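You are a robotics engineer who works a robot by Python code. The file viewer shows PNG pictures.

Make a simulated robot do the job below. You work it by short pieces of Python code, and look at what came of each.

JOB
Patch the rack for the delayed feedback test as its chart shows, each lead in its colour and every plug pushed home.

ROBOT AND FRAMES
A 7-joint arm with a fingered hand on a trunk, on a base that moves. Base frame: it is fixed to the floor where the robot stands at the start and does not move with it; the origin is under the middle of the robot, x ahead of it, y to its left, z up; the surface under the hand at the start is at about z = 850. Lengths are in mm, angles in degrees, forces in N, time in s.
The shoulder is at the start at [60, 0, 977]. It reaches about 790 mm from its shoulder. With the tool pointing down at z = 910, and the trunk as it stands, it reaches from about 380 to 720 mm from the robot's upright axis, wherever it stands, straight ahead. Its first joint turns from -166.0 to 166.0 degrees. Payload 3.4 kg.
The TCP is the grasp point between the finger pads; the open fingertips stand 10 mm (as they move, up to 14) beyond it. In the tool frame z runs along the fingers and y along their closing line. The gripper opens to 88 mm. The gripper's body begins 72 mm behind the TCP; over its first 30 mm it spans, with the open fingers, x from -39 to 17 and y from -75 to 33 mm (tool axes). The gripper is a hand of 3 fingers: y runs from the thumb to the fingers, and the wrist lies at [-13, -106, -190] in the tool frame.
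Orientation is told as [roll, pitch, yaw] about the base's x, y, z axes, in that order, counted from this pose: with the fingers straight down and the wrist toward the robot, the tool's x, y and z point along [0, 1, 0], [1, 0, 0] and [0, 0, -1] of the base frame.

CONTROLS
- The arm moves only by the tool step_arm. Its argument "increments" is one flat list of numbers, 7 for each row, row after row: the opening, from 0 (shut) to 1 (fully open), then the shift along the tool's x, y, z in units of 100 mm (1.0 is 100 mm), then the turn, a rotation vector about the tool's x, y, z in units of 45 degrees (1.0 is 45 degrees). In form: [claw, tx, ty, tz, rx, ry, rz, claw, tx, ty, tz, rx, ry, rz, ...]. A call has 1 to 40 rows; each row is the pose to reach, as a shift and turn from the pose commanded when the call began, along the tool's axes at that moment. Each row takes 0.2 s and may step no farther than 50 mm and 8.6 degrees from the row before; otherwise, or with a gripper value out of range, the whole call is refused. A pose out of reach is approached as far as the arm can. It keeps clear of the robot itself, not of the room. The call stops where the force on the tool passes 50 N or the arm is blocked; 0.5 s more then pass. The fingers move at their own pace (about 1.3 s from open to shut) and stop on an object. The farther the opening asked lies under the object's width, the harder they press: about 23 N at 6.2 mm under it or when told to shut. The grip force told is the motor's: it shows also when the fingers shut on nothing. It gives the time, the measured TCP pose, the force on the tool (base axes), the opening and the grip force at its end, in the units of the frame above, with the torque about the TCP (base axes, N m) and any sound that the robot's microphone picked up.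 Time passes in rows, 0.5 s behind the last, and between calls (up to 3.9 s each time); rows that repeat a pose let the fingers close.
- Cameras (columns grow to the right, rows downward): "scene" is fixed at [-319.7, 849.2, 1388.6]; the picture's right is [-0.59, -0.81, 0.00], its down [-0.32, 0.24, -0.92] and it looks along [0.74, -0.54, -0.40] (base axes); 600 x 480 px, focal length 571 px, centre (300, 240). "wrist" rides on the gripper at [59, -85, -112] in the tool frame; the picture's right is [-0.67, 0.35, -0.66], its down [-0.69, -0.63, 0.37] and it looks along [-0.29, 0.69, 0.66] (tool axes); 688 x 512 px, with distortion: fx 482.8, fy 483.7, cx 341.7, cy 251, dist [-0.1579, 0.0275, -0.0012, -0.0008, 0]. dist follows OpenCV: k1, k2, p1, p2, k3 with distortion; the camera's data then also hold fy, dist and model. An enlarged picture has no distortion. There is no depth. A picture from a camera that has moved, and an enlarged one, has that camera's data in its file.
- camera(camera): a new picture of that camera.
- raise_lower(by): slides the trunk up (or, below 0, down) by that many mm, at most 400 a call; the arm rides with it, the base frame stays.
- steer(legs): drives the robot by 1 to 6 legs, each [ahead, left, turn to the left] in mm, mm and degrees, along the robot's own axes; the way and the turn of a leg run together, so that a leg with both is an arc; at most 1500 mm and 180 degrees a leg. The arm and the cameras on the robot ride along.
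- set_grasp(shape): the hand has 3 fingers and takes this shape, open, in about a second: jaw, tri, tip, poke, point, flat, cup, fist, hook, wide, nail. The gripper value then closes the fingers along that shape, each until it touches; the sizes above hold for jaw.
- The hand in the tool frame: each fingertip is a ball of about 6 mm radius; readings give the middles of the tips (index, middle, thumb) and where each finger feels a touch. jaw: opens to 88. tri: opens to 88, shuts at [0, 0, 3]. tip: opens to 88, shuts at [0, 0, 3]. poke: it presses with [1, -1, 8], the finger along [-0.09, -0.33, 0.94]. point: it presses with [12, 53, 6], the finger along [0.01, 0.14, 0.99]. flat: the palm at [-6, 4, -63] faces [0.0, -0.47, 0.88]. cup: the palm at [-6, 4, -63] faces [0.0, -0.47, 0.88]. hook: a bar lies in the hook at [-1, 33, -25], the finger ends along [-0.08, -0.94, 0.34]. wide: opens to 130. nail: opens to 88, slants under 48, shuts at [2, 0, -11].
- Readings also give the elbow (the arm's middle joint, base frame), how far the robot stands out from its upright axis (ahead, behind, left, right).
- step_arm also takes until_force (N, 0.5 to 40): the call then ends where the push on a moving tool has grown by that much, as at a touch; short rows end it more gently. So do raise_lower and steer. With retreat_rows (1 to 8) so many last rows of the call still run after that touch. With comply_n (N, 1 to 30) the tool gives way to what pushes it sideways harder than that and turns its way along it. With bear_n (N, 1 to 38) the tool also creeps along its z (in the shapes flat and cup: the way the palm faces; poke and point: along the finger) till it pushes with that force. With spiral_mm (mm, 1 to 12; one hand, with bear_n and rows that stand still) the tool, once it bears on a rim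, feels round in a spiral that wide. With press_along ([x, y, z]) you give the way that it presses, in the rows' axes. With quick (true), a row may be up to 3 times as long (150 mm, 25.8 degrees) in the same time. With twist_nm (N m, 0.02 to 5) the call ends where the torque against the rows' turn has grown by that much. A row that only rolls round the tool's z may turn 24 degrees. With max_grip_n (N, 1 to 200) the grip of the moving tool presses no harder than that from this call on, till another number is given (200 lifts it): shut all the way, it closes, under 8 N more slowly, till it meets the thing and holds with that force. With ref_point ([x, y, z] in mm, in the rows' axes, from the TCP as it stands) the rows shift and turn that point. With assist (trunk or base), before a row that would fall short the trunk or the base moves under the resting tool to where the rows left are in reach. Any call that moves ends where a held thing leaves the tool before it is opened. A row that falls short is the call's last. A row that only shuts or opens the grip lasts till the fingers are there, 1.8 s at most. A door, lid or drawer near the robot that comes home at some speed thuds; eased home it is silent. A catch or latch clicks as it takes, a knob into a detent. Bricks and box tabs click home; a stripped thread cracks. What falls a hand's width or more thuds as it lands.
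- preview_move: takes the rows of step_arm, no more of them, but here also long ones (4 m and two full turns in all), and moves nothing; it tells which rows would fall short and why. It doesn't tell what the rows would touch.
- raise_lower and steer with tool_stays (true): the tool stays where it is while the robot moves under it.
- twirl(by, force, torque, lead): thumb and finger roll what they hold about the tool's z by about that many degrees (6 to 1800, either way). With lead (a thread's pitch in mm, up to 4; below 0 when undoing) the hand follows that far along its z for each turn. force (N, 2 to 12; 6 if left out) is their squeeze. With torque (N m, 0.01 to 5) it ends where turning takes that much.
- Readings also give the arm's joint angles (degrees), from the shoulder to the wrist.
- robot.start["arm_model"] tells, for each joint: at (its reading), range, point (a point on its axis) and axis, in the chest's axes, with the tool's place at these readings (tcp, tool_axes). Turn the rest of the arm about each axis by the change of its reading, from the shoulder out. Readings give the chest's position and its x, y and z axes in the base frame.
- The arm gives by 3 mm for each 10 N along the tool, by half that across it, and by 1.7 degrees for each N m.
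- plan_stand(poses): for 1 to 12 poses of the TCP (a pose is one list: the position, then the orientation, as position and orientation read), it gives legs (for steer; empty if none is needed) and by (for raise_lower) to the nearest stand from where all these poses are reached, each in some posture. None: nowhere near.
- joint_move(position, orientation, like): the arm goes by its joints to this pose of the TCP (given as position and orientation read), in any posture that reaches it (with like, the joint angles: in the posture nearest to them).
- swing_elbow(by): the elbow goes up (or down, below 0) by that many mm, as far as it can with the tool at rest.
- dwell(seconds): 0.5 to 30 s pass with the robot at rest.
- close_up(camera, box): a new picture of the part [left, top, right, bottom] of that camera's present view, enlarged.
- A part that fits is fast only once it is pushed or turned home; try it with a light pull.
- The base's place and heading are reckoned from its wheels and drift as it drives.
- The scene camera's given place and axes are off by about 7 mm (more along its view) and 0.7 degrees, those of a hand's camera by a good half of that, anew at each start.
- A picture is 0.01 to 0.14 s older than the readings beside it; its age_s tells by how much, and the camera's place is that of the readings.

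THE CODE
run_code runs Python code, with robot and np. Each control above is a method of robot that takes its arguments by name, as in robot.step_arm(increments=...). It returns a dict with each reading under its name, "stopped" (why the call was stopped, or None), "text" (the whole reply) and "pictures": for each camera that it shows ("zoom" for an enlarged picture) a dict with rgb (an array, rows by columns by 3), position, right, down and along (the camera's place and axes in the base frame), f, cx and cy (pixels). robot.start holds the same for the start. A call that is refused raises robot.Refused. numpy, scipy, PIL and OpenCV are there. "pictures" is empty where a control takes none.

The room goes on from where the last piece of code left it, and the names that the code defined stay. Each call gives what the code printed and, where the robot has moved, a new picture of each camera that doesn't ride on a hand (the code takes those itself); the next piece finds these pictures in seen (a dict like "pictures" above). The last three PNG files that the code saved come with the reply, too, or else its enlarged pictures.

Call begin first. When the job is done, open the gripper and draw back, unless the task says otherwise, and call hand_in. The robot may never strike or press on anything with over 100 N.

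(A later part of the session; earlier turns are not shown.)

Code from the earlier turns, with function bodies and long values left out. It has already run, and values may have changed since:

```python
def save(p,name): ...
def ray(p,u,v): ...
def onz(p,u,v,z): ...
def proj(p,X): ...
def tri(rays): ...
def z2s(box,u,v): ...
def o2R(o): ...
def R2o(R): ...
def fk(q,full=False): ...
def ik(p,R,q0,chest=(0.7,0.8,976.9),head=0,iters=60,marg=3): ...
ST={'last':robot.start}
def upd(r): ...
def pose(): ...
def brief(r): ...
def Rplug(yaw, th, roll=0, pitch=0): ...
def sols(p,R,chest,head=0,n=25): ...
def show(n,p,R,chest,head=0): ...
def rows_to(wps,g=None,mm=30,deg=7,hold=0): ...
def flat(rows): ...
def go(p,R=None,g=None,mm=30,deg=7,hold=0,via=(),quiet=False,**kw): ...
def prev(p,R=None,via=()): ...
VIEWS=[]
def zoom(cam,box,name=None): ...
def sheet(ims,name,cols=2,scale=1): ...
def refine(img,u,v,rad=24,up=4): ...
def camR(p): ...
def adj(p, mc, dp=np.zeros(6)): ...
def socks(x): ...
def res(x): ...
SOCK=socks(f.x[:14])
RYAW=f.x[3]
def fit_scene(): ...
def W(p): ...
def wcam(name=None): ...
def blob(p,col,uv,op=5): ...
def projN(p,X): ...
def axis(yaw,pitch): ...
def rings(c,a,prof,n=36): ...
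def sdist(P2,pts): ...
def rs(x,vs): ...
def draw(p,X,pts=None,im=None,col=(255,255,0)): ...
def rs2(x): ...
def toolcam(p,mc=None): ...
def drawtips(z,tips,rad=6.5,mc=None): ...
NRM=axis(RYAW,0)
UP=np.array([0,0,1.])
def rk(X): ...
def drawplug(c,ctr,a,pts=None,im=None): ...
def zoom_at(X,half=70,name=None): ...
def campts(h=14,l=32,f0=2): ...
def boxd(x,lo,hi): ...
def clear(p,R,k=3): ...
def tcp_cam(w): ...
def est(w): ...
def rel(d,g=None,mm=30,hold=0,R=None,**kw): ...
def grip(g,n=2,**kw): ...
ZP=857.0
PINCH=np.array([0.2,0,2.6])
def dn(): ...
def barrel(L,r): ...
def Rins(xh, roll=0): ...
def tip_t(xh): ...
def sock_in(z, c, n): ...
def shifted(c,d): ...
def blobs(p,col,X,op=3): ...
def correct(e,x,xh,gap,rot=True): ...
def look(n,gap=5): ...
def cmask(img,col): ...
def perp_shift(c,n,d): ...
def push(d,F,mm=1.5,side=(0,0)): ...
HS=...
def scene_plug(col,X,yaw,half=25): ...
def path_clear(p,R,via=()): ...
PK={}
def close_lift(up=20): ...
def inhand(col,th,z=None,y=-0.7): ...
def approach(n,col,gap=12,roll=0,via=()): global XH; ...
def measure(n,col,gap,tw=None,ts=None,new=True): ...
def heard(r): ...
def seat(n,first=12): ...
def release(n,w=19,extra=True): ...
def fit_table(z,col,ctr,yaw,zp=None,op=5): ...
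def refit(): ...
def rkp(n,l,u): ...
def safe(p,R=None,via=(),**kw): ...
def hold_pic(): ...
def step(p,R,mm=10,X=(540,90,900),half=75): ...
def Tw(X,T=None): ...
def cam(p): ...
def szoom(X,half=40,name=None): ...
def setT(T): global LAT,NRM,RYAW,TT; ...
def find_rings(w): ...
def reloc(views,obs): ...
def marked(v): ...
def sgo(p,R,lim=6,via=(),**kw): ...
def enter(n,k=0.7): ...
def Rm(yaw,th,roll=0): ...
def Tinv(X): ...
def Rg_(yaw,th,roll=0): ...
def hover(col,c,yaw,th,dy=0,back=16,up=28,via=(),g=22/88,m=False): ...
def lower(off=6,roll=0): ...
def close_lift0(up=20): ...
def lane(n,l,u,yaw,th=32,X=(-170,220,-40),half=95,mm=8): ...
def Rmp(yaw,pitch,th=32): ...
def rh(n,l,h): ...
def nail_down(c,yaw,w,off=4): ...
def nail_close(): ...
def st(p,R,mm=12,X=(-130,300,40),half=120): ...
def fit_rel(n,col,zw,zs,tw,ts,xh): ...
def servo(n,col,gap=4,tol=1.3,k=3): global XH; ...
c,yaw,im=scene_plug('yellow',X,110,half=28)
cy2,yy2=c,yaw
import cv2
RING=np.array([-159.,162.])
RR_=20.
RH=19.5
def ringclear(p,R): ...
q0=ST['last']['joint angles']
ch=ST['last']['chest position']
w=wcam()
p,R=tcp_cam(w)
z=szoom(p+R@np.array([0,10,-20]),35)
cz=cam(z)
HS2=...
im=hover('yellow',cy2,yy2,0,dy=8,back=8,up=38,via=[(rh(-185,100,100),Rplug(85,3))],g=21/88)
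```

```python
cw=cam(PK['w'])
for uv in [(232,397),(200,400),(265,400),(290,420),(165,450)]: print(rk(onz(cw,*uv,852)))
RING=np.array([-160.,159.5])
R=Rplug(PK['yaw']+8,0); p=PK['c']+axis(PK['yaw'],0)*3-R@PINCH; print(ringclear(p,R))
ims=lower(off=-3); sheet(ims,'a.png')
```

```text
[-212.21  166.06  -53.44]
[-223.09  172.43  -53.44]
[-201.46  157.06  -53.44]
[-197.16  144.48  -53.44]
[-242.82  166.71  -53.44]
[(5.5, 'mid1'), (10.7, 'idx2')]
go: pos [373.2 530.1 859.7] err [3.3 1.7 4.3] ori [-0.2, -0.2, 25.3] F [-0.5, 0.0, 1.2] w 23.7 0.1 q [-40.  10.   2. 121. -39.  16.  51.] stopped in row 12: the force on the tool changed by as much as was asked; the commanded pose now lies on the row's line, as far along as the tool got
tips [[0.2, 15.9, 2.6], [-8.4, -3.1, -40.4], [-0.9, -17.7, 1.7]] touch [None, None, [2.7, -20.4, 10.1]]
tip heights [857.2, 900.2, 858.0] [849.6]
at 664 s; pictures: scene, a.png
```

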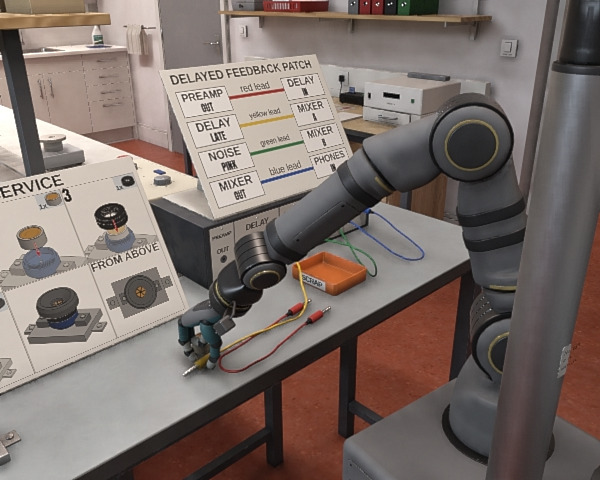

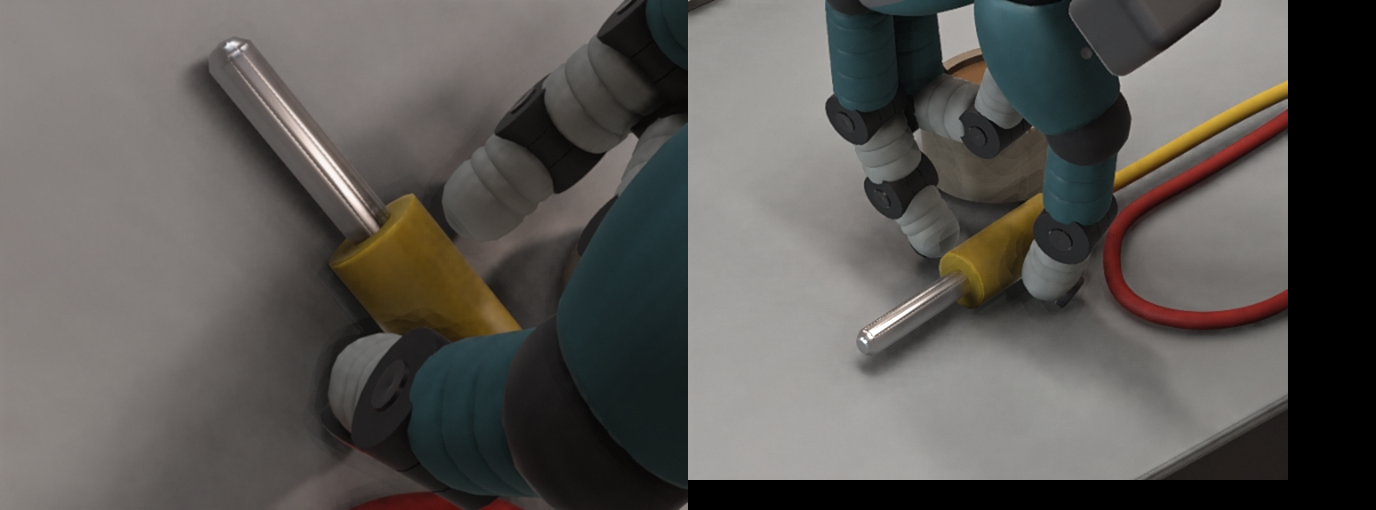

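```python
w=wcam(); p,R=tcp_cam(w); a=axis(PK['yaw'],0); rt=np.cross(a,UP)
d=p+R@np.array([0,-1,2.5])-PK['c']; print('along,right',d@a,d@rt,ringclear(p,R))
mv=a*(2.5-d@a)-rt*(d@rt)
rel(mv+[0,0,0.8],mm=2,hold=1,quiet=True)
r=grip(0,n=3,max_grip_n=8,bear_n=2,press_along=dn())
r=rel([0,0,5],mm=3,hold=1); print(r['fingertips'],r.get('touch'))
xh,im=inhand('yellow',0)
sheet([im,szoom(pose()[0],35)['rgb']],'a.png')
```

```text
along,right 4.500869466729208 0.3869115547124746 [(7.1, 'mid1'), (12.4, 'idx2')]
grip w 9.3 f 8.0 tips [[0.8, 11.0, 4.1], [-6.7, -3.4, -46.6], [0.3, -11.2, 2.3]] touch [[0.9, 7.2, 4.0], None, [-0.3, -6.7, 2.6]] F [0.0, -0.02, 2.26] 
go: pos [371.4 526.7 865.6] err [-1.   0.4 -0.5] ori [-0.2, -0.1, 25.3] F [-0.1, 0.0, 0.1] w 8.8 7.5 q [-38.  10.   3. 121. -37.  16.  48.] 
[[0.8, 11.0, 4.1], [-7.3, -2.2, -50.0], [0.3, -11.2, 2.3]] [[1.3, 7.2, 4.0], None, [0.5, -7.8, 2.8]]
inhand [-0.39 -0.7   1.88  4.15 -0.08  1.02]
at 667 s; pictures: scene, a.png
```

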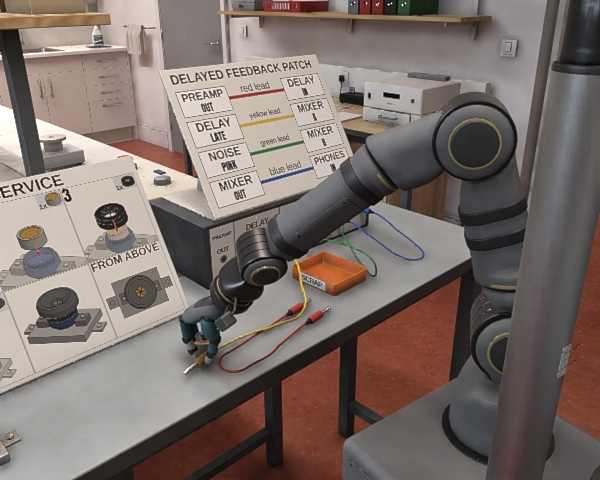

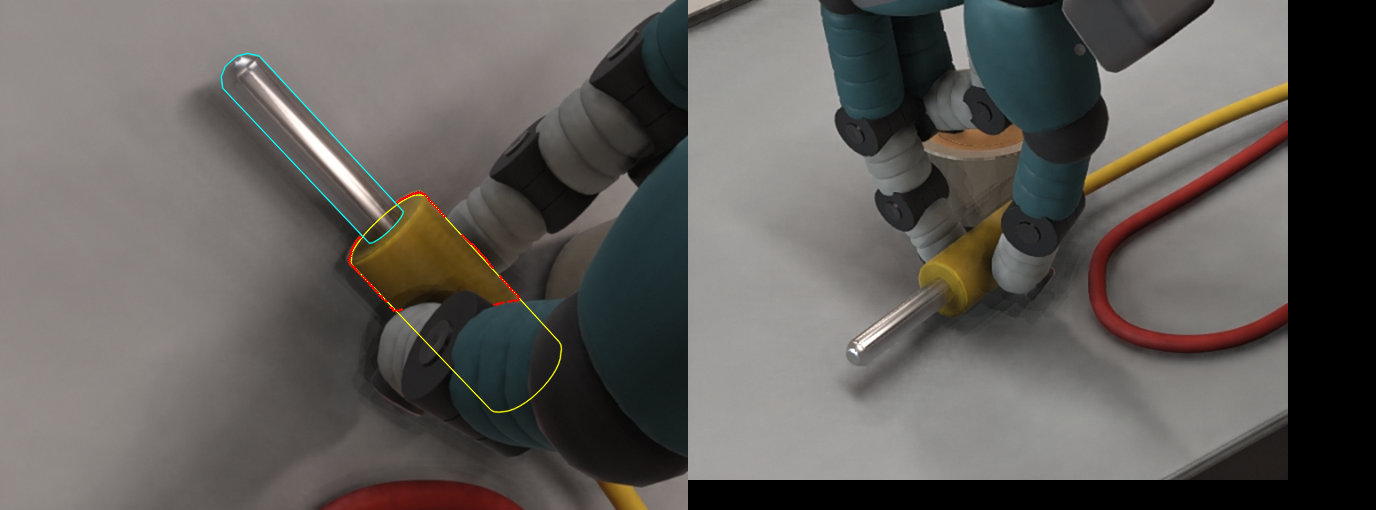

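```python
p,R=pose(); a=axis(PK['yaw'],0); rt=np.cross(a,UP)
for al,ri in ((25,-8),(30,-8),(35,-8),(25,-15)):
    c2=PK['c']+a*al+rt*ri
    R2=Rplug(112,24); print(al,ri,ringclear(c2-a*6-R2@PINCH,R2))
r=grip(0,n=3,max_grip_n=10)
r=rel(a*28-rt*12,mm=3,hold=2)
print(r['fingertips'],r.get('touch'))
xh,im=inhand('yellow',0)
sheet([im,zoom('scene',[150,260,350,400])['rgb']],'a.png')
```

```text
25 -8 [(10.2, 'mid1'), (18.7, 'mid2')]
30 -8 [(14.9, 'mid1'), (22.3, 'mid2')]
35 -8 [(19.6, 'mid1'), (26.1, 'mid2')]
25 -15 [(13.0, 'mid1'), (22.5, 'idx25')]
grip w 8.8 f 10.2 tips [[0.0, 10.0, 3.0], [-7.3, -2.2, -50.0], [0.2, -9.0, 2.1]] touch [[1.4, 6.9, 3.6], None, [-0.5, -6.2, 3.3]] F [-0.15, 0.16, -0.33] 
go: pos [352.7 551.  865.7] err [ 0.83  1.01 -0.1 ] ori [-0.2, -0.1, 25.3] F [-0.5, 0.0, -0.6] w 8.8 10.1 q [-44.  10.   2. 121. -43.  19.  57.] 
[[0.0, 10.0, 3.0], [-7.3, -2.2, -50.0], [0.2, -9.0, 2.1]] [[1.4, 7.2, 4.3], None, [-0.2, -5.4, 2.8]]
inhand [-0.67 -0.7   1.88  5.73  0.17  1.02]
at 671 s; pictures: scene, a.png
```

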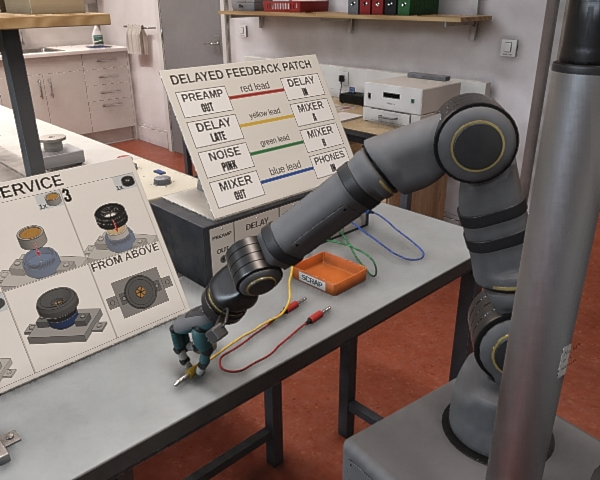

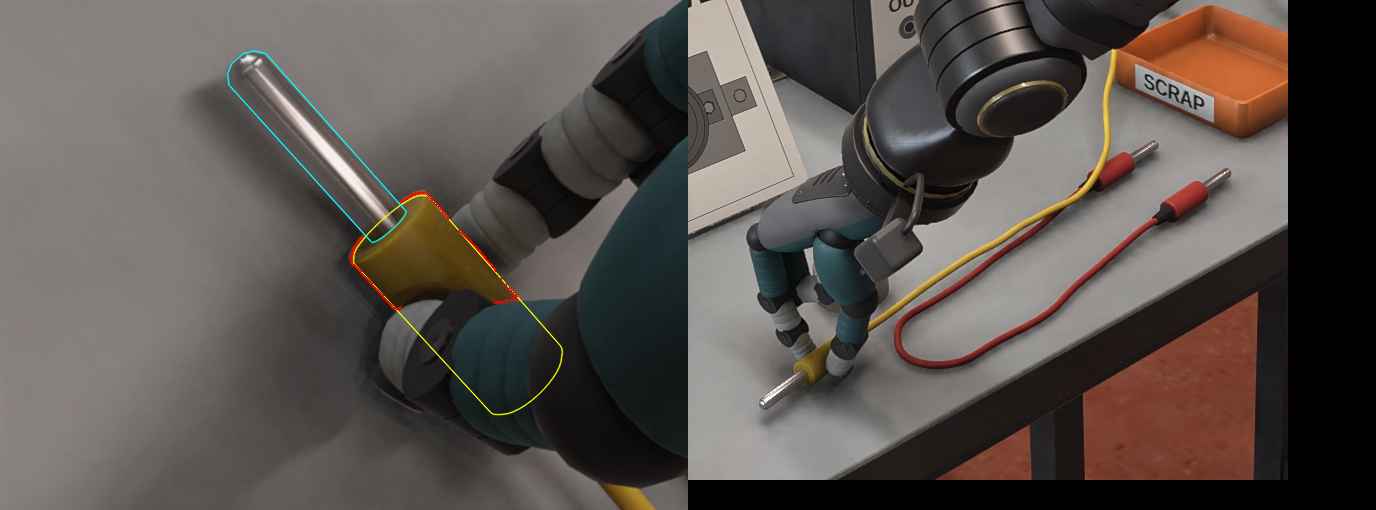

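```python
r=rel([0,0,-9],mm=0.8,until_force=2)
r=grip(20/88,n=4)
robot.dwell(seconds=1)
w=wcam(); p,R=tcp_cam(w)
z=zoom('wrist',[140,200,400,410])
c,yaw,im=fit_table(z,'yellow',p*[1,1,0]+[0,0,ZP],108); print(rk(c),rk(p))
for th in (18,22,26):
    R2=Rplug(yaw,th); tg=c-axis(yaw,0)*6-R2@PINCH+[0,0,15]
    print(th,robot.preview_move(increments=flat(rows_to([(p+[0,0,15],R),(tg,R2)])))['text'][:200])
sheet([im,zoom('scene',[150,260,350,400])['rgb']],'a.png')
```

```text
go: pos [352.7 550.7 860.6] err [ 0.  -0.3  3.9] ori [-0.2, -0.1, 25.3] F [0.3, -0.1, 0.2] w 8.8 10.1 q [-44.  10.   2. 121. -44.  18.  59.] stopped in row 9: the force on the tool changed by as much as was asked; the commanded pose now lies on the row's line, as far along as the tool got
grip w 18.9 f 0.0 tips [[-0.5, 15.7, 3.7], [-6.8, -2.5, -40.4], [0.1, -15.7, 2.0]] touch None F [0.08, -0.06, 0.12] 
Traceback (most recent call last):
  File "code129", line 6, in <module>
    c,yaw,im=fit_table(z,'yellow',p*[1,1,0]+[0,0,ZP],108); print(rk(c),rk(p))
             ~~~~~~~~~^^^^^^^^^^^^^^^^^^^^^^^^^^^^^^^^^^^
  File "code48", line 4, in fit_table
    pts=blob(z,col,proj(c,ctr),op)
  File "code15", line 13, in blob
    c=max(cs,key=lambda c:cv2.pointPolygonTest(c,(float(uv[0]),float(uv[1])),True))
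ValueError: max() iterable argument is empty
at 676 s; pictures: scene, 855_zoom.png
```

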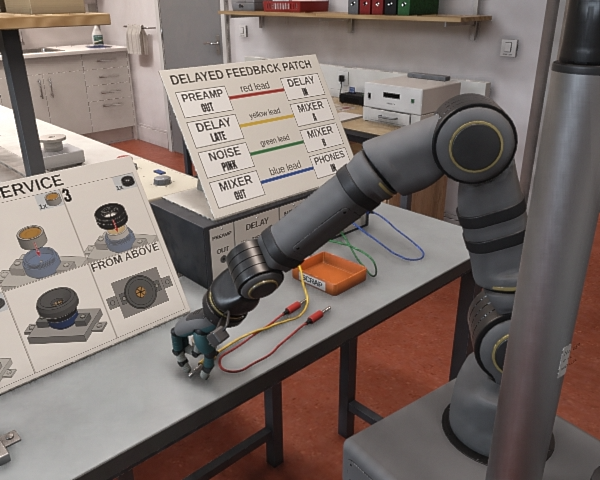

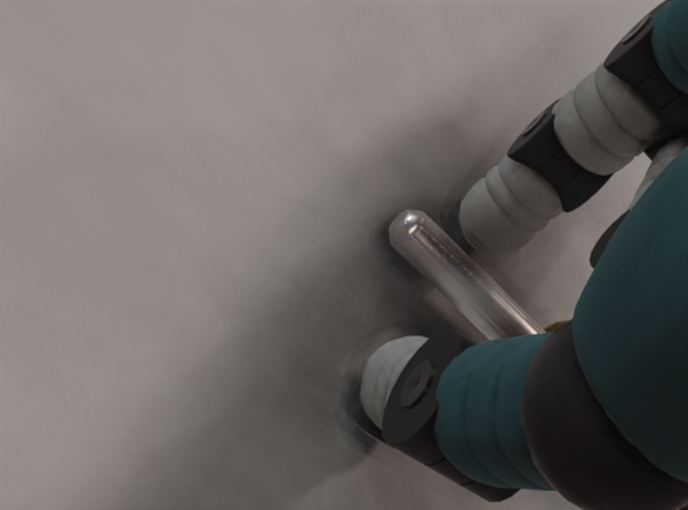

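```python
r=rel([0,0,38],mm=10,hold=1)
p,R=pose(); a=axis(108,0)
r=rel(-a*35,mm=20,hold=1)
z=zoom_at(p*[1,1,0]+[0,0,ZP]-a*20,85)
c,yaw,im=fit_table(z,'yellow',p*[1,1,0]+[0,0,ZP]-a*30,108); print(rk(c))
w=VIEWS[-1]; PK.update(c=c,yaw=yaw,w=w)
for th in (10,15,20,26):
  for off in (0,3,6):
    R2=Rplug(yaw+8,th); print(th,off,ringclear(c-axis(yaw,0)*off-R2@PINCH,R2))
sheet([im,w['rgb'],zoom('scene',[150,260,350,400])['rgb']],'a.png')
```

```text
go: pos [352.5 549.9 899. ] err [ 0.   0.2 -0.4] ori [-0.2, -0.1, 25.3] F [0.4, 0.8, 0.0] w 18.9 0.1 q [-41.   6.   5. 119. -34.  24.  48.] 
go: pos [362.8 516.9 898.1] err [-0.52  0.29 -0.9 ] ori [-0.2, -0.2, 25.3] F [-0.5, -0.8, 0.4] w 18.9 0.1 q [-37.   3.   4. 122. -27.  21.  38.] 
plug [370.1  520.58 857.  ] yaw 115.6 r 6.80 res75 0.65
[-199.06  181.66  -48.44]
10 0 [(1.6, 'mid1'), (6.8, 'mid2')]
10 3 [(0.4, 'mid1'), (5.3, 'idx2')]
10 6 [(0.2, 'mid1'), (2.3, 'idx2')]
15 0 [(-0.3, 'mid1'), (4.8, 'mid2')]
15 3 [(-1.0, 'mid1'), (3.6, 'mid2')]
15 6 [(-1.0, 'mid1'), (1.3, 'idx2')]
20 0 [(-2.1, 'mid1'), (2.9, 'mid2')]
20 3 [(-2.3, 'mid1'), (1.7, 'mid2')]
20 6 [(-2.3, 'mid1'), (0.4, 'idx2')]
26 0 [(-4.1, 'mid1'), (0.5, 'mid2')]
26 3 [(-4.1, 'mid1'), (-0.6, 'mid2')]
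26 6 [(-4.1, 'mid1'), (-1.2, 'mid2')]
at 678 s; pictures: scene, a.png
```

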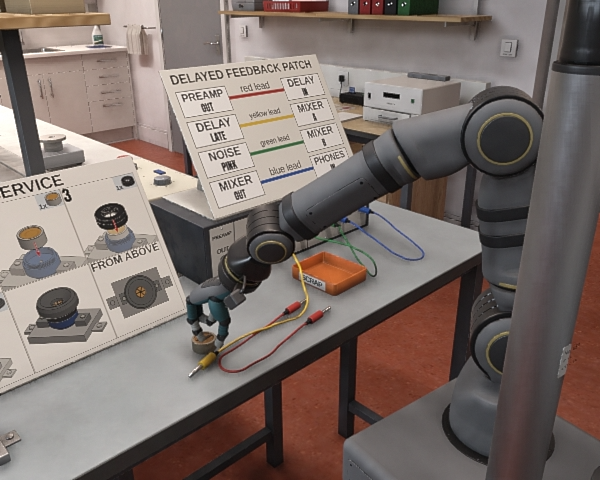

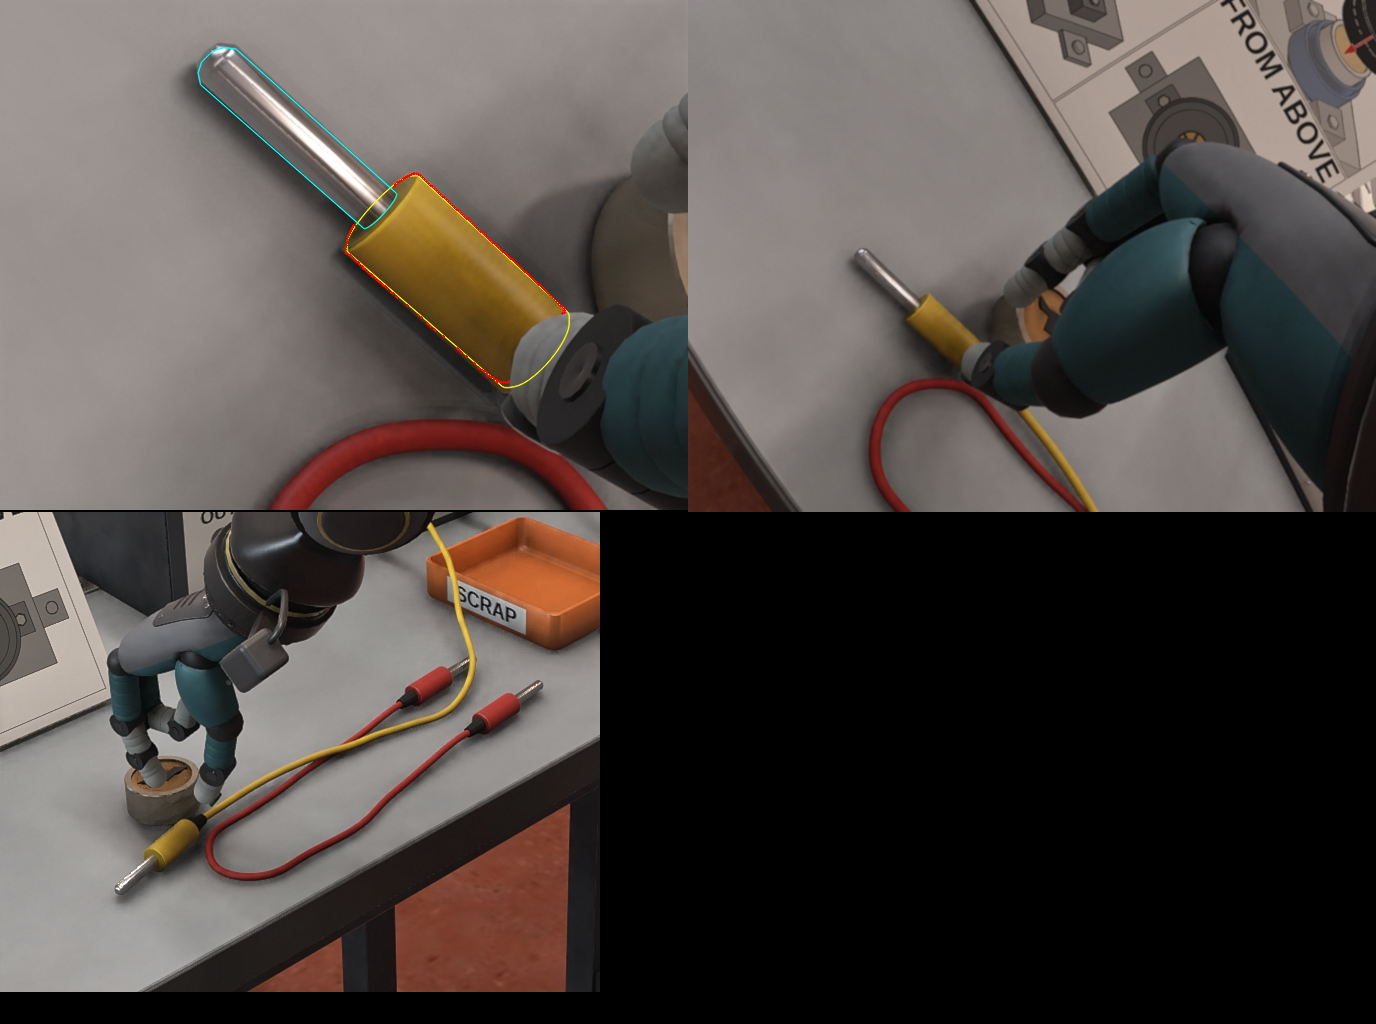

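```python
cw=cam(PK['w'])
for uv in [(242,383),(210,390),(275,388)]: print(rk(onz(cw,*uv,852)))
PK.update(th=4,dy=2,m=False)
R2=Rplug(PK['yaw']+2,4); p2=PK['c']+axis(PK['yaw'],0)*0-R2@PINCH; print(ringclear(p2,R2), rk(p2+R2@np.array([0,-16,2])))
ims=lower(off=0.5); sheet(ims,'a.png')
w=wcam(); p,R=tcp_cam(w); a=axis(PK['yaw'],0); rt=np.cross(a,UP)
d=p+R@np.array([0,-1,2.5])-PK['c']; print('along,right',d@a,d@rt,ringclear(p,R))
```

```text
[-213.39  168.66  -53.44]
[-225.87  174.09  -53.44]
[-202.32  158.72  -53.44]
[(2.2, 'mid1'), (6.6, 'idx2')] [-213.95  175.81  -47.85]
go: pos [371.9 522.9 859.1] err [0.3 0.6 1.4] ori [3.9, 0.3, 27.5] F [-0.2, -0.5, -0.2] w 22.6 0.1 q [-35.   9.   2. 123. -15.  11.  25.] stopped in row 13: the force on the tool changed by as much as was asked; the commanded pose now lies on the row's line, as far along as the tool got
tips [[-0.3, 16.3, 2.5], [-6.3, -3.1, -40.1], [0.1, -15.7, 2.0]] touch None
tip heights [856.4, 898.6, 857.1] []
along,right -0.4987110154169818 -0.6997540567053794 [(1.5, 'mid1'), (6.3, 'idx2')]
at 683 s; pictures: scene, a.png
```

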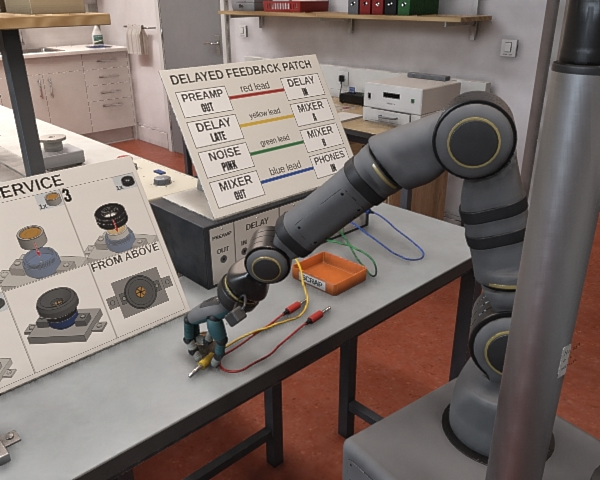

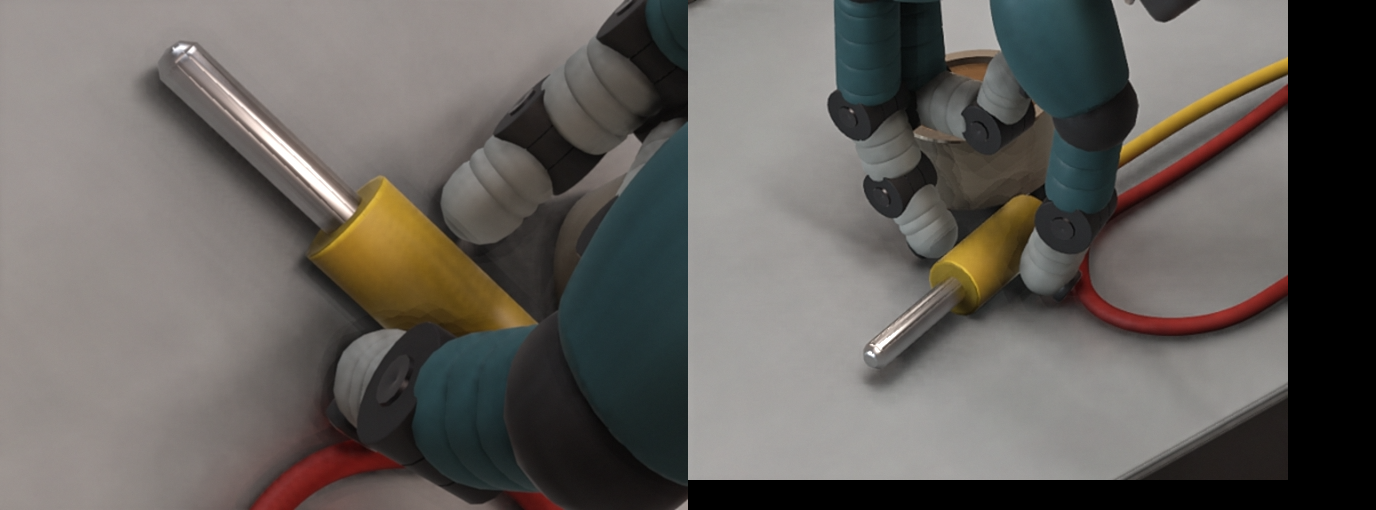

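```python
r=grip(0,n=3,max_grip_n=8,bear_n=2,press_along=dn())
r=rel([0,0,5],mm=3,hold=1); print(r['fingertips'],r.get('touch'))
r=grip(0,n=3,max_grip_n=10)
a=axis(104,0)
r=rel(a*27,R=Rplug(100,4),mm=3,hold=2)
xh,im=inhand('yellow',4)
p,R=pose(); q0=r['joint angles']
for yw in (100,90,80,70):
    q=q0; 
    for th in (4,10,16,22,28):
        q,ok=ik(p,Rplug(yw,th),q,chest=ch,head=-0.3,iters=200); print(yw,th,ok,np.round(q),ringclear(p-[0,0,5],Rplug(yw,th)))
sheet([im,zoom('scene',[150,260,350,400])['rgb']],'a.png')
```

```text
grip w 10.5 f 8.0 tips [[1.0, 9.2, 3.3], [-6.8, -1.9, -49.2], [-0.8, -10.7, 2.5]] touch [[1.5, 7.2, 4.1], None, [-0.3, -6.6, 1.7]] F [-0.19, 0.41, 2.05] 
go: pos [369.1 522.7 863.7] err [-1.4  0.8 -1.4] ori [3.9, 0.2, 27.5] F [-0.4, 1.1, 0.8] w 10.4 7.8 q [-35.   8.   3. 123. -14.  12.  24.] 
[[1.0, 9.2, 3.3], [-6.8, -1.9, -49.2], [-0.8, -10.7, 2.5]] [[0.9, 7.1, 2.6], None, [0.3, -7.1, 3.3]]
grip w 9.8 f 10.1 tips [[1.0, 9.2, 3.3], [-7.3, -1.8, -50.1], [1.0, -11.3, 1.9]] touch [[1.0, 7.5, 3.8], None, [1.4, -6.4, 2.9]] F [-0.06, -0.09, -0.13] 
go: pos [363.9 548.6 864.4] err [ 1.43 -0.2   0.8 ] ori [4.3, -0.4, 9.8] F [0.1, -0.3, -1.2] w 9.1 9.5 q [-60.  12. -14. 119. -45.  22.  76.] 
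inhand [ 1.29 -0.7   1.2   2.95  5.66  1.02]
100 4 True [-60.  12. -14. 119. -44.  23.  76.] [(18.3, 'mid1'), (26.8, 'idx2')]
100 10 True [-58.  10. -14. 122. -42.  16.  75.] [(16.3, 'mid1'), (25.4, 'mid2')]
100 16 True [-54.   9. -12. 125. -38.   9.  72.] [(14.3, 'mid1'), (23.4, 'mid2')]
100 22 True [-41.   8.  -2. 127. -31.   3.  67.] [(12.4, 'mid1'), (21.6, 'mid2')]
100 28 True [-20.   9.  17. 129. -39.  -4.  75.] [(10.8, 'mid1'), (20.0, 'mid2')]
90 4 True [-64.  14. -15. 116. -46.  30.  88.] [(14.7, 'mid1'), (22.5, 'idx2')]
90 10 True [-64.  12. -17. 120. -48.  23.  92.] [(12.8, 'mid1'), (21.7, 'idx2')]
90 16 True [-64.  10. -19. 124. -53.  16.  98.] [(10.9, 'mid1'), (20.2, 'idx25')]
90 22 True [-68.   9. -25. 127. -63.   9. 111.] [(9.2, 'mid1'), (18.1, 'idx25')]
90 28 True [-100.   16.  -62.  130.  -63.   -6.  118.] [(7.7, 'mid1'), (15.9, 'idx25')]
80 4 True [-67.  16. -16. 113. -45.  38.  96.] [(12.2, 'mid1'), (18.5, 'idx2')]
80 10 True [-67.  14. -18. 118. -49.  31. 103.] [(10.5, 'mid1'), (17.6, 'idx25')]
80 16 True [-68.  12. -20. 122. -55.  25. 111.] [(9.0, 'mid1'), (15.8, 'idx25')]
80 22 True [-70.  10. -24. 126. -66.  18. 125.] [(7.5, 'mid1'), (14.0, 'idx25')]
80 28 True [-74.   9. -30. 130. -90.  13. 150.] [(6.3, 'mid1'), (12.1, 'idx25')]
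70 4 True [-68.  19. -16. 109. -43.  45. 103.] [(11.0, 'mid1'), (15.0, 'idx2')]
70 10 True [-69.  16. -18. 114. -47.  39. 110.] [(9.8, 'mid1'), (13.7, 'idx25')]
70 16 True [-71.  14. -20. 119. -53.  33. 119.] [(8.6, 'mid1'), (12.4, 'idx25')]
70 22 True [-73.  12. -23. 124. -62.  27. 131.] [(7.6, 'mid1'), (11.0, 'idx25')]
70 28 True [-76.  11. -27. 128. -77.  22. 149.] [(6.8, 'mid1'), (9.5, 'idx25')]
at 690 s; pictures: scene, a.png
```

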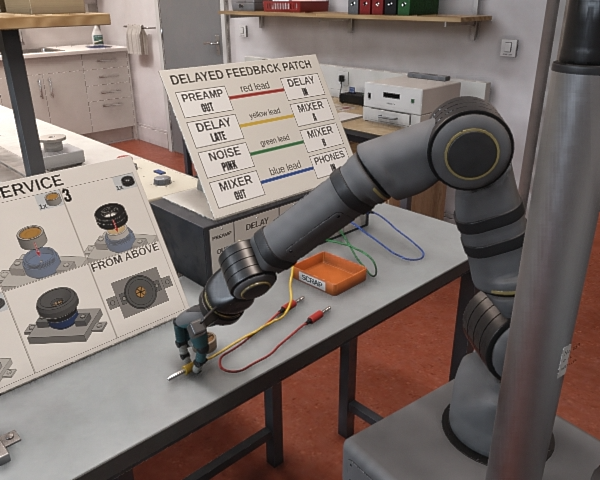

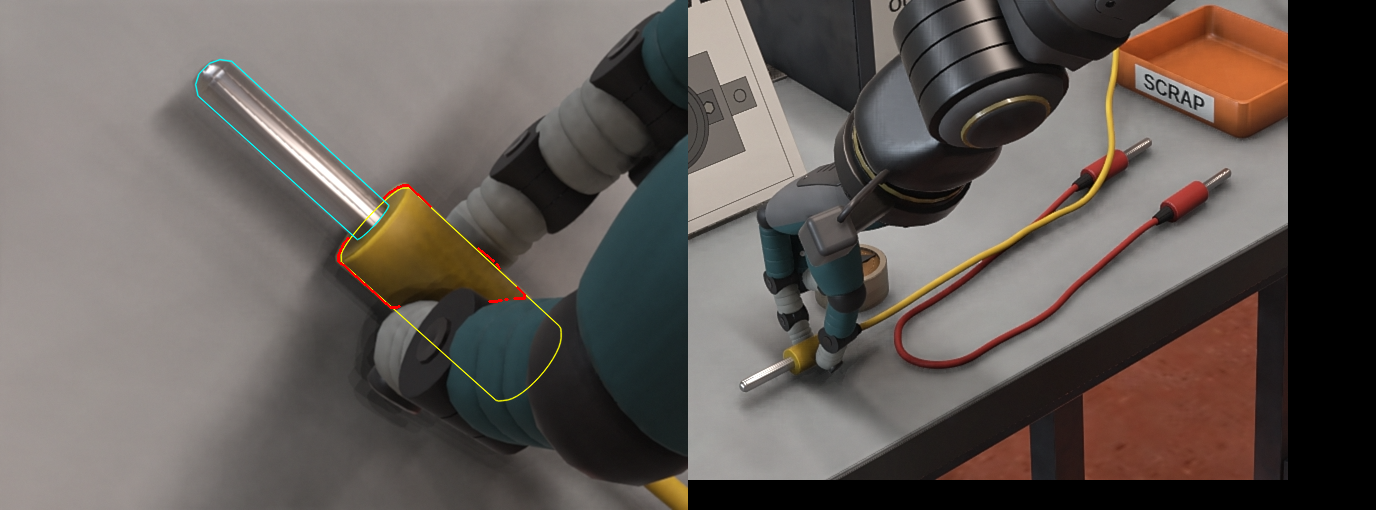

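```python
p,R=pose(); pin=p+R@PINCH
R2=Rplug(84,26)
r=sgo(pin+[0,0,8]-R2@PINCH+axis(100,0)*2,R2,deg=3,hold=1)
xh,im0=inhand('yellow',5)
r=grip(0,n=3,max_grip_n=7)
w=wcam(); p,R=tcp_cam(w); hgt=(p+R@PINCH)[2]; print(hgt)
r=rel([0,0,855-hgt],mm=0.8,until_force=2.5); print(r['fingertips'],r.get('touch'))
xh,im=inhand('yellow',22)
sheet([im0,im,szoom(pose()[0],35)['rgb']],'a.png')
```

```text
go: pos [363.2 549.8 872.2] err [-0.17  0.15  0.13] ori [25.9, 0.5, -6.0] F [0.7, -0.3, -0.3] w 9.1 10.3 q [-71.   8. -28. 128. -74.  11. 129.] 
inhand [ 1.97 -0.7   0.37  6.84  8.94  1.  ]
grip w 8.8 f 6.7 tips [[0.6, 10.9, 4.1], [-7.3, -1.8, -50.1], [1.0, -11.3, 1.9]] touch [[1.1, 7.7, 4.0], None, [1.2, -6.3, 3.8]] F [-0.08, -0.19, 0.2] 
871.0500207088519
go: pos [363.7 549.1 860.7] err [ 0.5  -0.7   4.55] ori [25.8, 0.3, -6.1] F [-0.6, -0.3, 0.2] w 9.1 7.4 q [-73.  10. -30. 129. -84.   9. 140.] stopped in row 17: the force on the tool changed by as much as was asked; the commanded pose now lies on the row's line, as far along as the tool got
[[0.5, 11.0, 4.0], [-7.3, -1.8, -50.1], [1.0, -11.3, 1.9]] [[0.9, 7.0, 4.6], None, [1.0, -6.3, 2.4]]
inhand [ 1.79 -0.7   0.2   0.43 20.08  1.  ]
at 698 s; pictures: scene, a.png
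```

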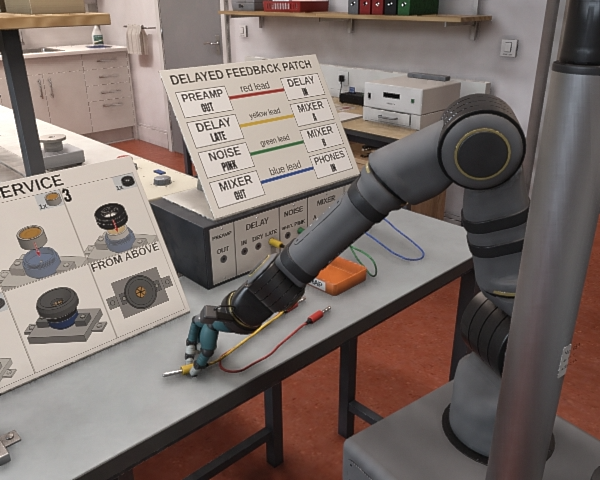

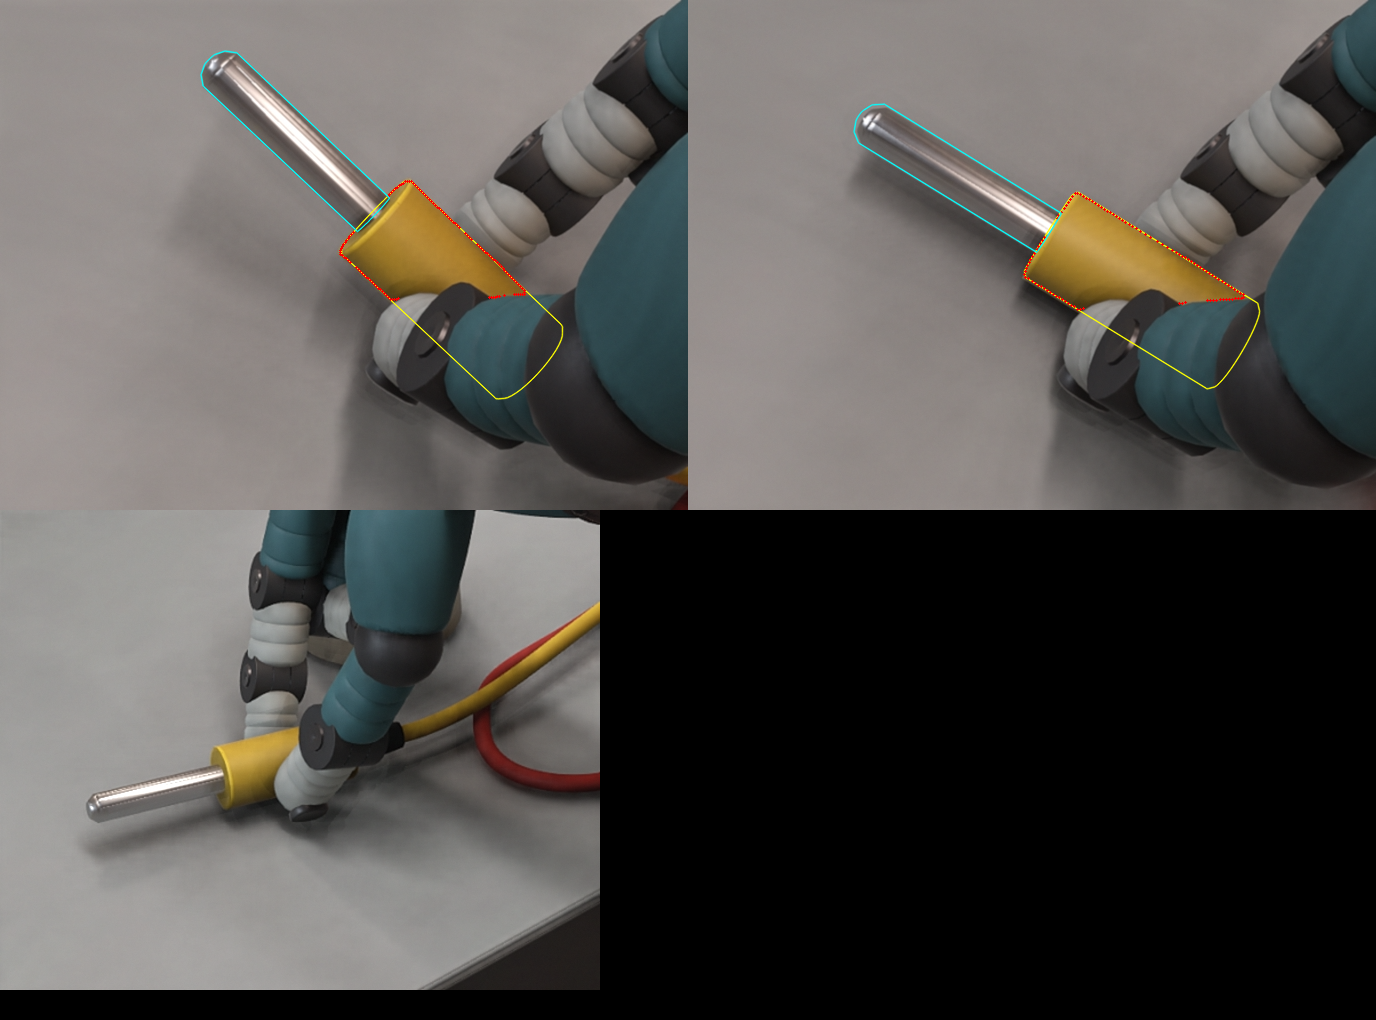

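```python
r=grip(0,n=4,max_grip_n=200)
p,R=pose()
r=sgo(rh(-200,195,45),Rplug(78,20),mm=6,deg=3)
r=sgo(rh(-185,165,140),Rplug(70,20),mm=10,deg=3,hold=1)
print(r['fingertips'],r.get('touch'))
XH,im=inhand('yellow',20)
sheet([im,zoom('scene',[150,200,400,400])['rgb']],'a.png')
```

```text
grip w 7.9 f 22.9 tips [[-0.1, 10.6, 3.0], [-7.3, -3.0, -49.5], [1.9, -9.3, 2.2]] touch [[0.9, 8.0, 3.0], None, [1.1, -5.5, 1.8]] F [-0.12, -0.13, 0.79] 
go: pos [367.8 534.4 895.9] err [0.27 0.7  0.86] ori [20.0, 0.2, -11.8] F [-0.2, -0.4, 0.1] w 7.8 22.4 q [-69.   4. -23. 124. -53.  24. 108.] 
go: pos [385.7 504.6 989.9] err [-0.38 -1.16 -0.14] ori [19.8, 0.0, -19.8] F [-0.1, 0.2, -0.5] w 7.8 23.1 q [-66.  -4. -22. 115. -41.  42.  94.] 
[[1.5, 10.1, 2.8], [-7.3, -3.0, -49.5], [0.6, -8.3, 1.9]] [[1.2, 8.2, 3.5], None, [-0.6, -6.1, 2.9]]
inhand [ 1.18 -0.69  0.44  0.71 17.84  1.01]
at 703 s; pictures: scene, a.png
```

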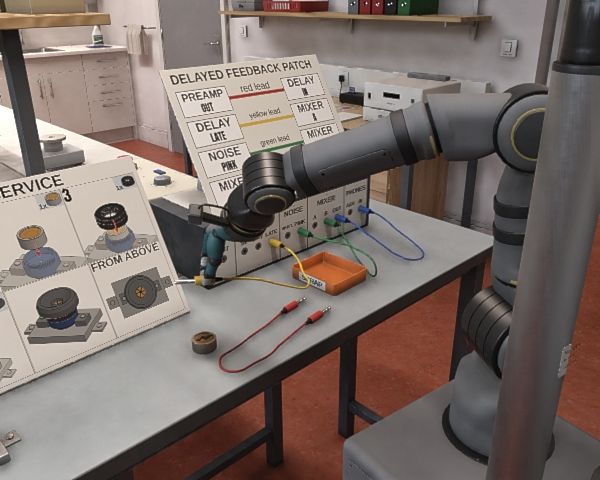

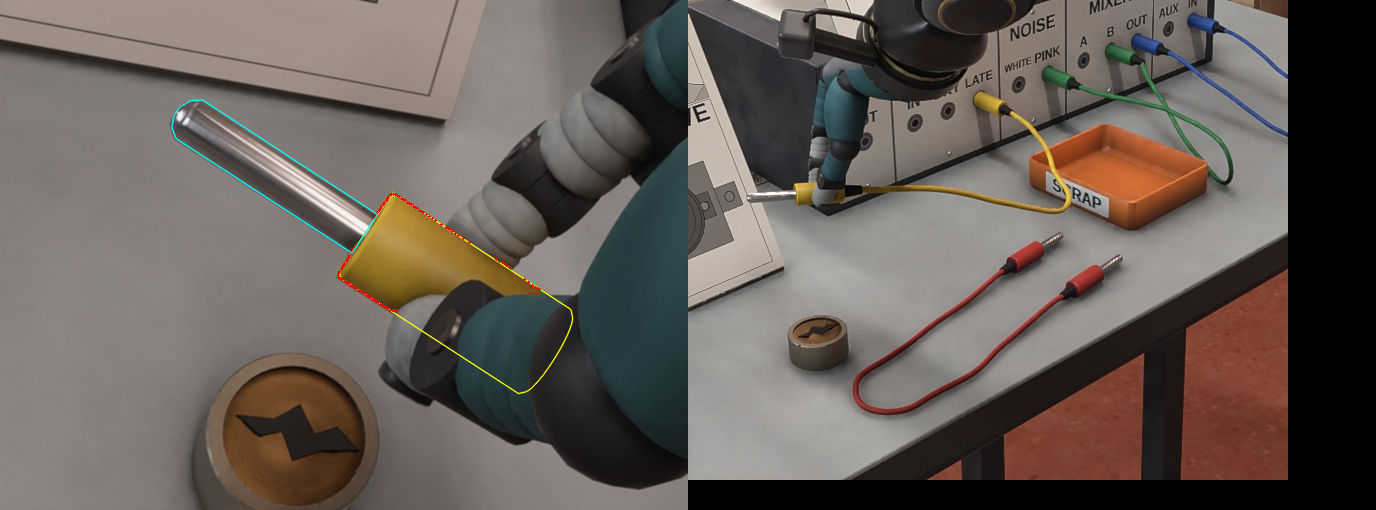

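```python
r=sgo(rh(-175,20,190),Rplug(45,20),mm=14,deg=3,hold=1)
z1=zoom('scene',[200,150,450,350])['rgb']
r=sgo(rh(-150,-150,185),Rplug(15,20),mm=14,deg=3,hold=1)
print(r['fingertips'],r.get('touch'))
XH,im=inhand('yellow',19)
sheet([z1,im,zoom('scene',[200,150,450,350])['rgb']],'a.png')
```

```text
go: pos [ 413.4  363.7 1039.9] err [-0.3   0.64 -0.14] ori [20.3, 0.0, -45.1] F [-0.1, -0.3, 0.2] w 7.1 23.1 q [-60. -15. -28. 114. -46.  58. 101.] 
go: pos [ 456.6  197.8 1034.6] err [-2.65  0.42 -0.44] ori [20.2, 0.2, -74.8] F [-0.3, -0.2, -0.3] w 7.1 23.3 q [-45.  -5. -38. 106. -43.  59. 104.] 
[[1.5, 10.1, 2.8], [-6.8, -2.0, -50.8], [0.7, -8.9, 2.0]] [[1.1, 7.9, 3.0], None, [0.5, -6.2, 3.0]]
inhand [ 1.25 -0.69  0.91  2.54 16.39  1.03]
at 710 s; pictures: scene, a.png
```

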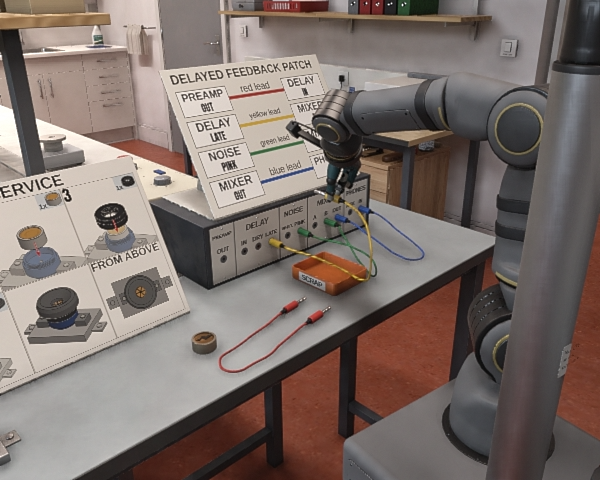

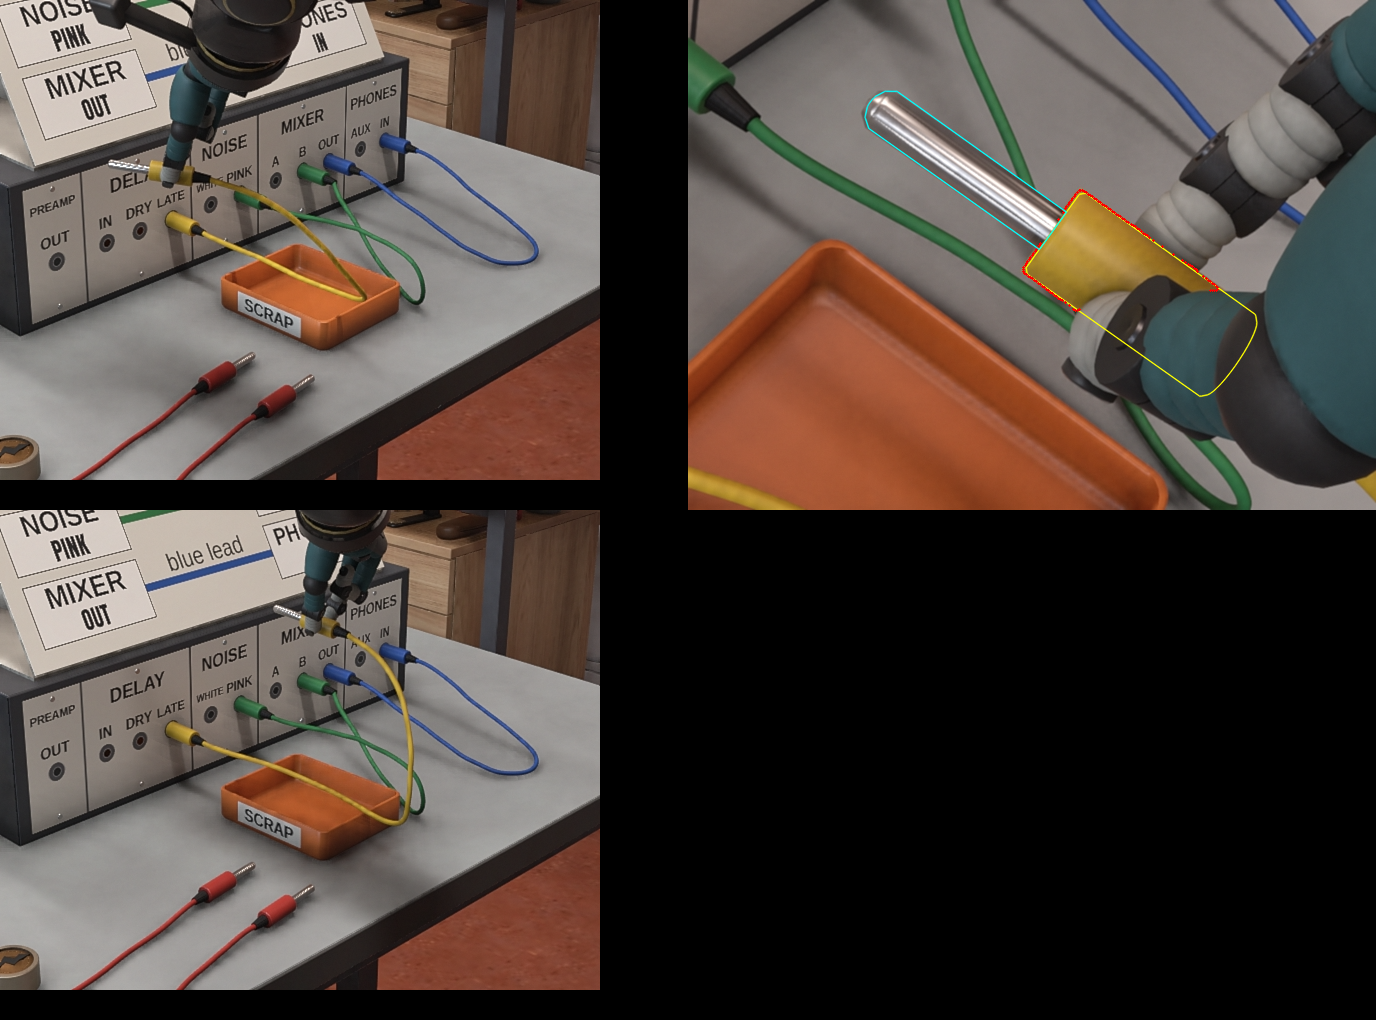

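```python
n='M_A'; Ri=Rins(XH,-7); tg=SOCK[n]-NRM*10-Ri@tip_t(XH)
print('clear at home',clear(tg+NRM*40,Ri), rk(tg))
r=sgo(tg-NRM*22+UP*45,Ri,mm=14,deg=3)
r=sgo(tg,Ri,via=[(tg-NRM*4+UP*20,Ri)],mm=8,hold=1,until_force=4); print(r['fingertips'],r.get('touch'))
measure(n,'yellow',10)
```

```text
clear at home [(4.7, 'idx2'), (5.9, 'idx'), (5.9, 'idx3')] [ -55.42 -252.42    0.61]
go: pos [547.6 103.  953.6] err [ 3.82 -1.58  2.55] ori [15.9, -7.1, -80.5] F [0.1, 0.7, -0.1] w 6.9 23.1 q [-29.  30. -44.  89. -26.  43.  94.] 
go: pos [563.6 107.1 903.3] err [-2.02 -0.16 -2.75] ori [16.0, -7.2, -80.5] F [-0.1, -0.1, -0.3] w 7.3 23.3 q [-27.  38. -42.  88. -24.  38.  97.] 
[[1.5, 9.1, 3.1], [-6.8, -2.0, -50.8], [1.6, -10.6, 2.4]] [[0.6, 7.6, 2.5], None, [0.8, -7.6, 3.3]]
socket offsets wrist [-1.02 -0.17 -0.35] scene [ 0.1  -0.08  0.32]
tip-socket (ahead,left,up) [-11.99  -2.34  -7.09] yaw err 0.3 pitch -0.3 depth 0.9 r 6.89 inhand [ 0.41  0.6   3.76  2.25 16.49]
at 715 s; pictures: scene, a.png
```

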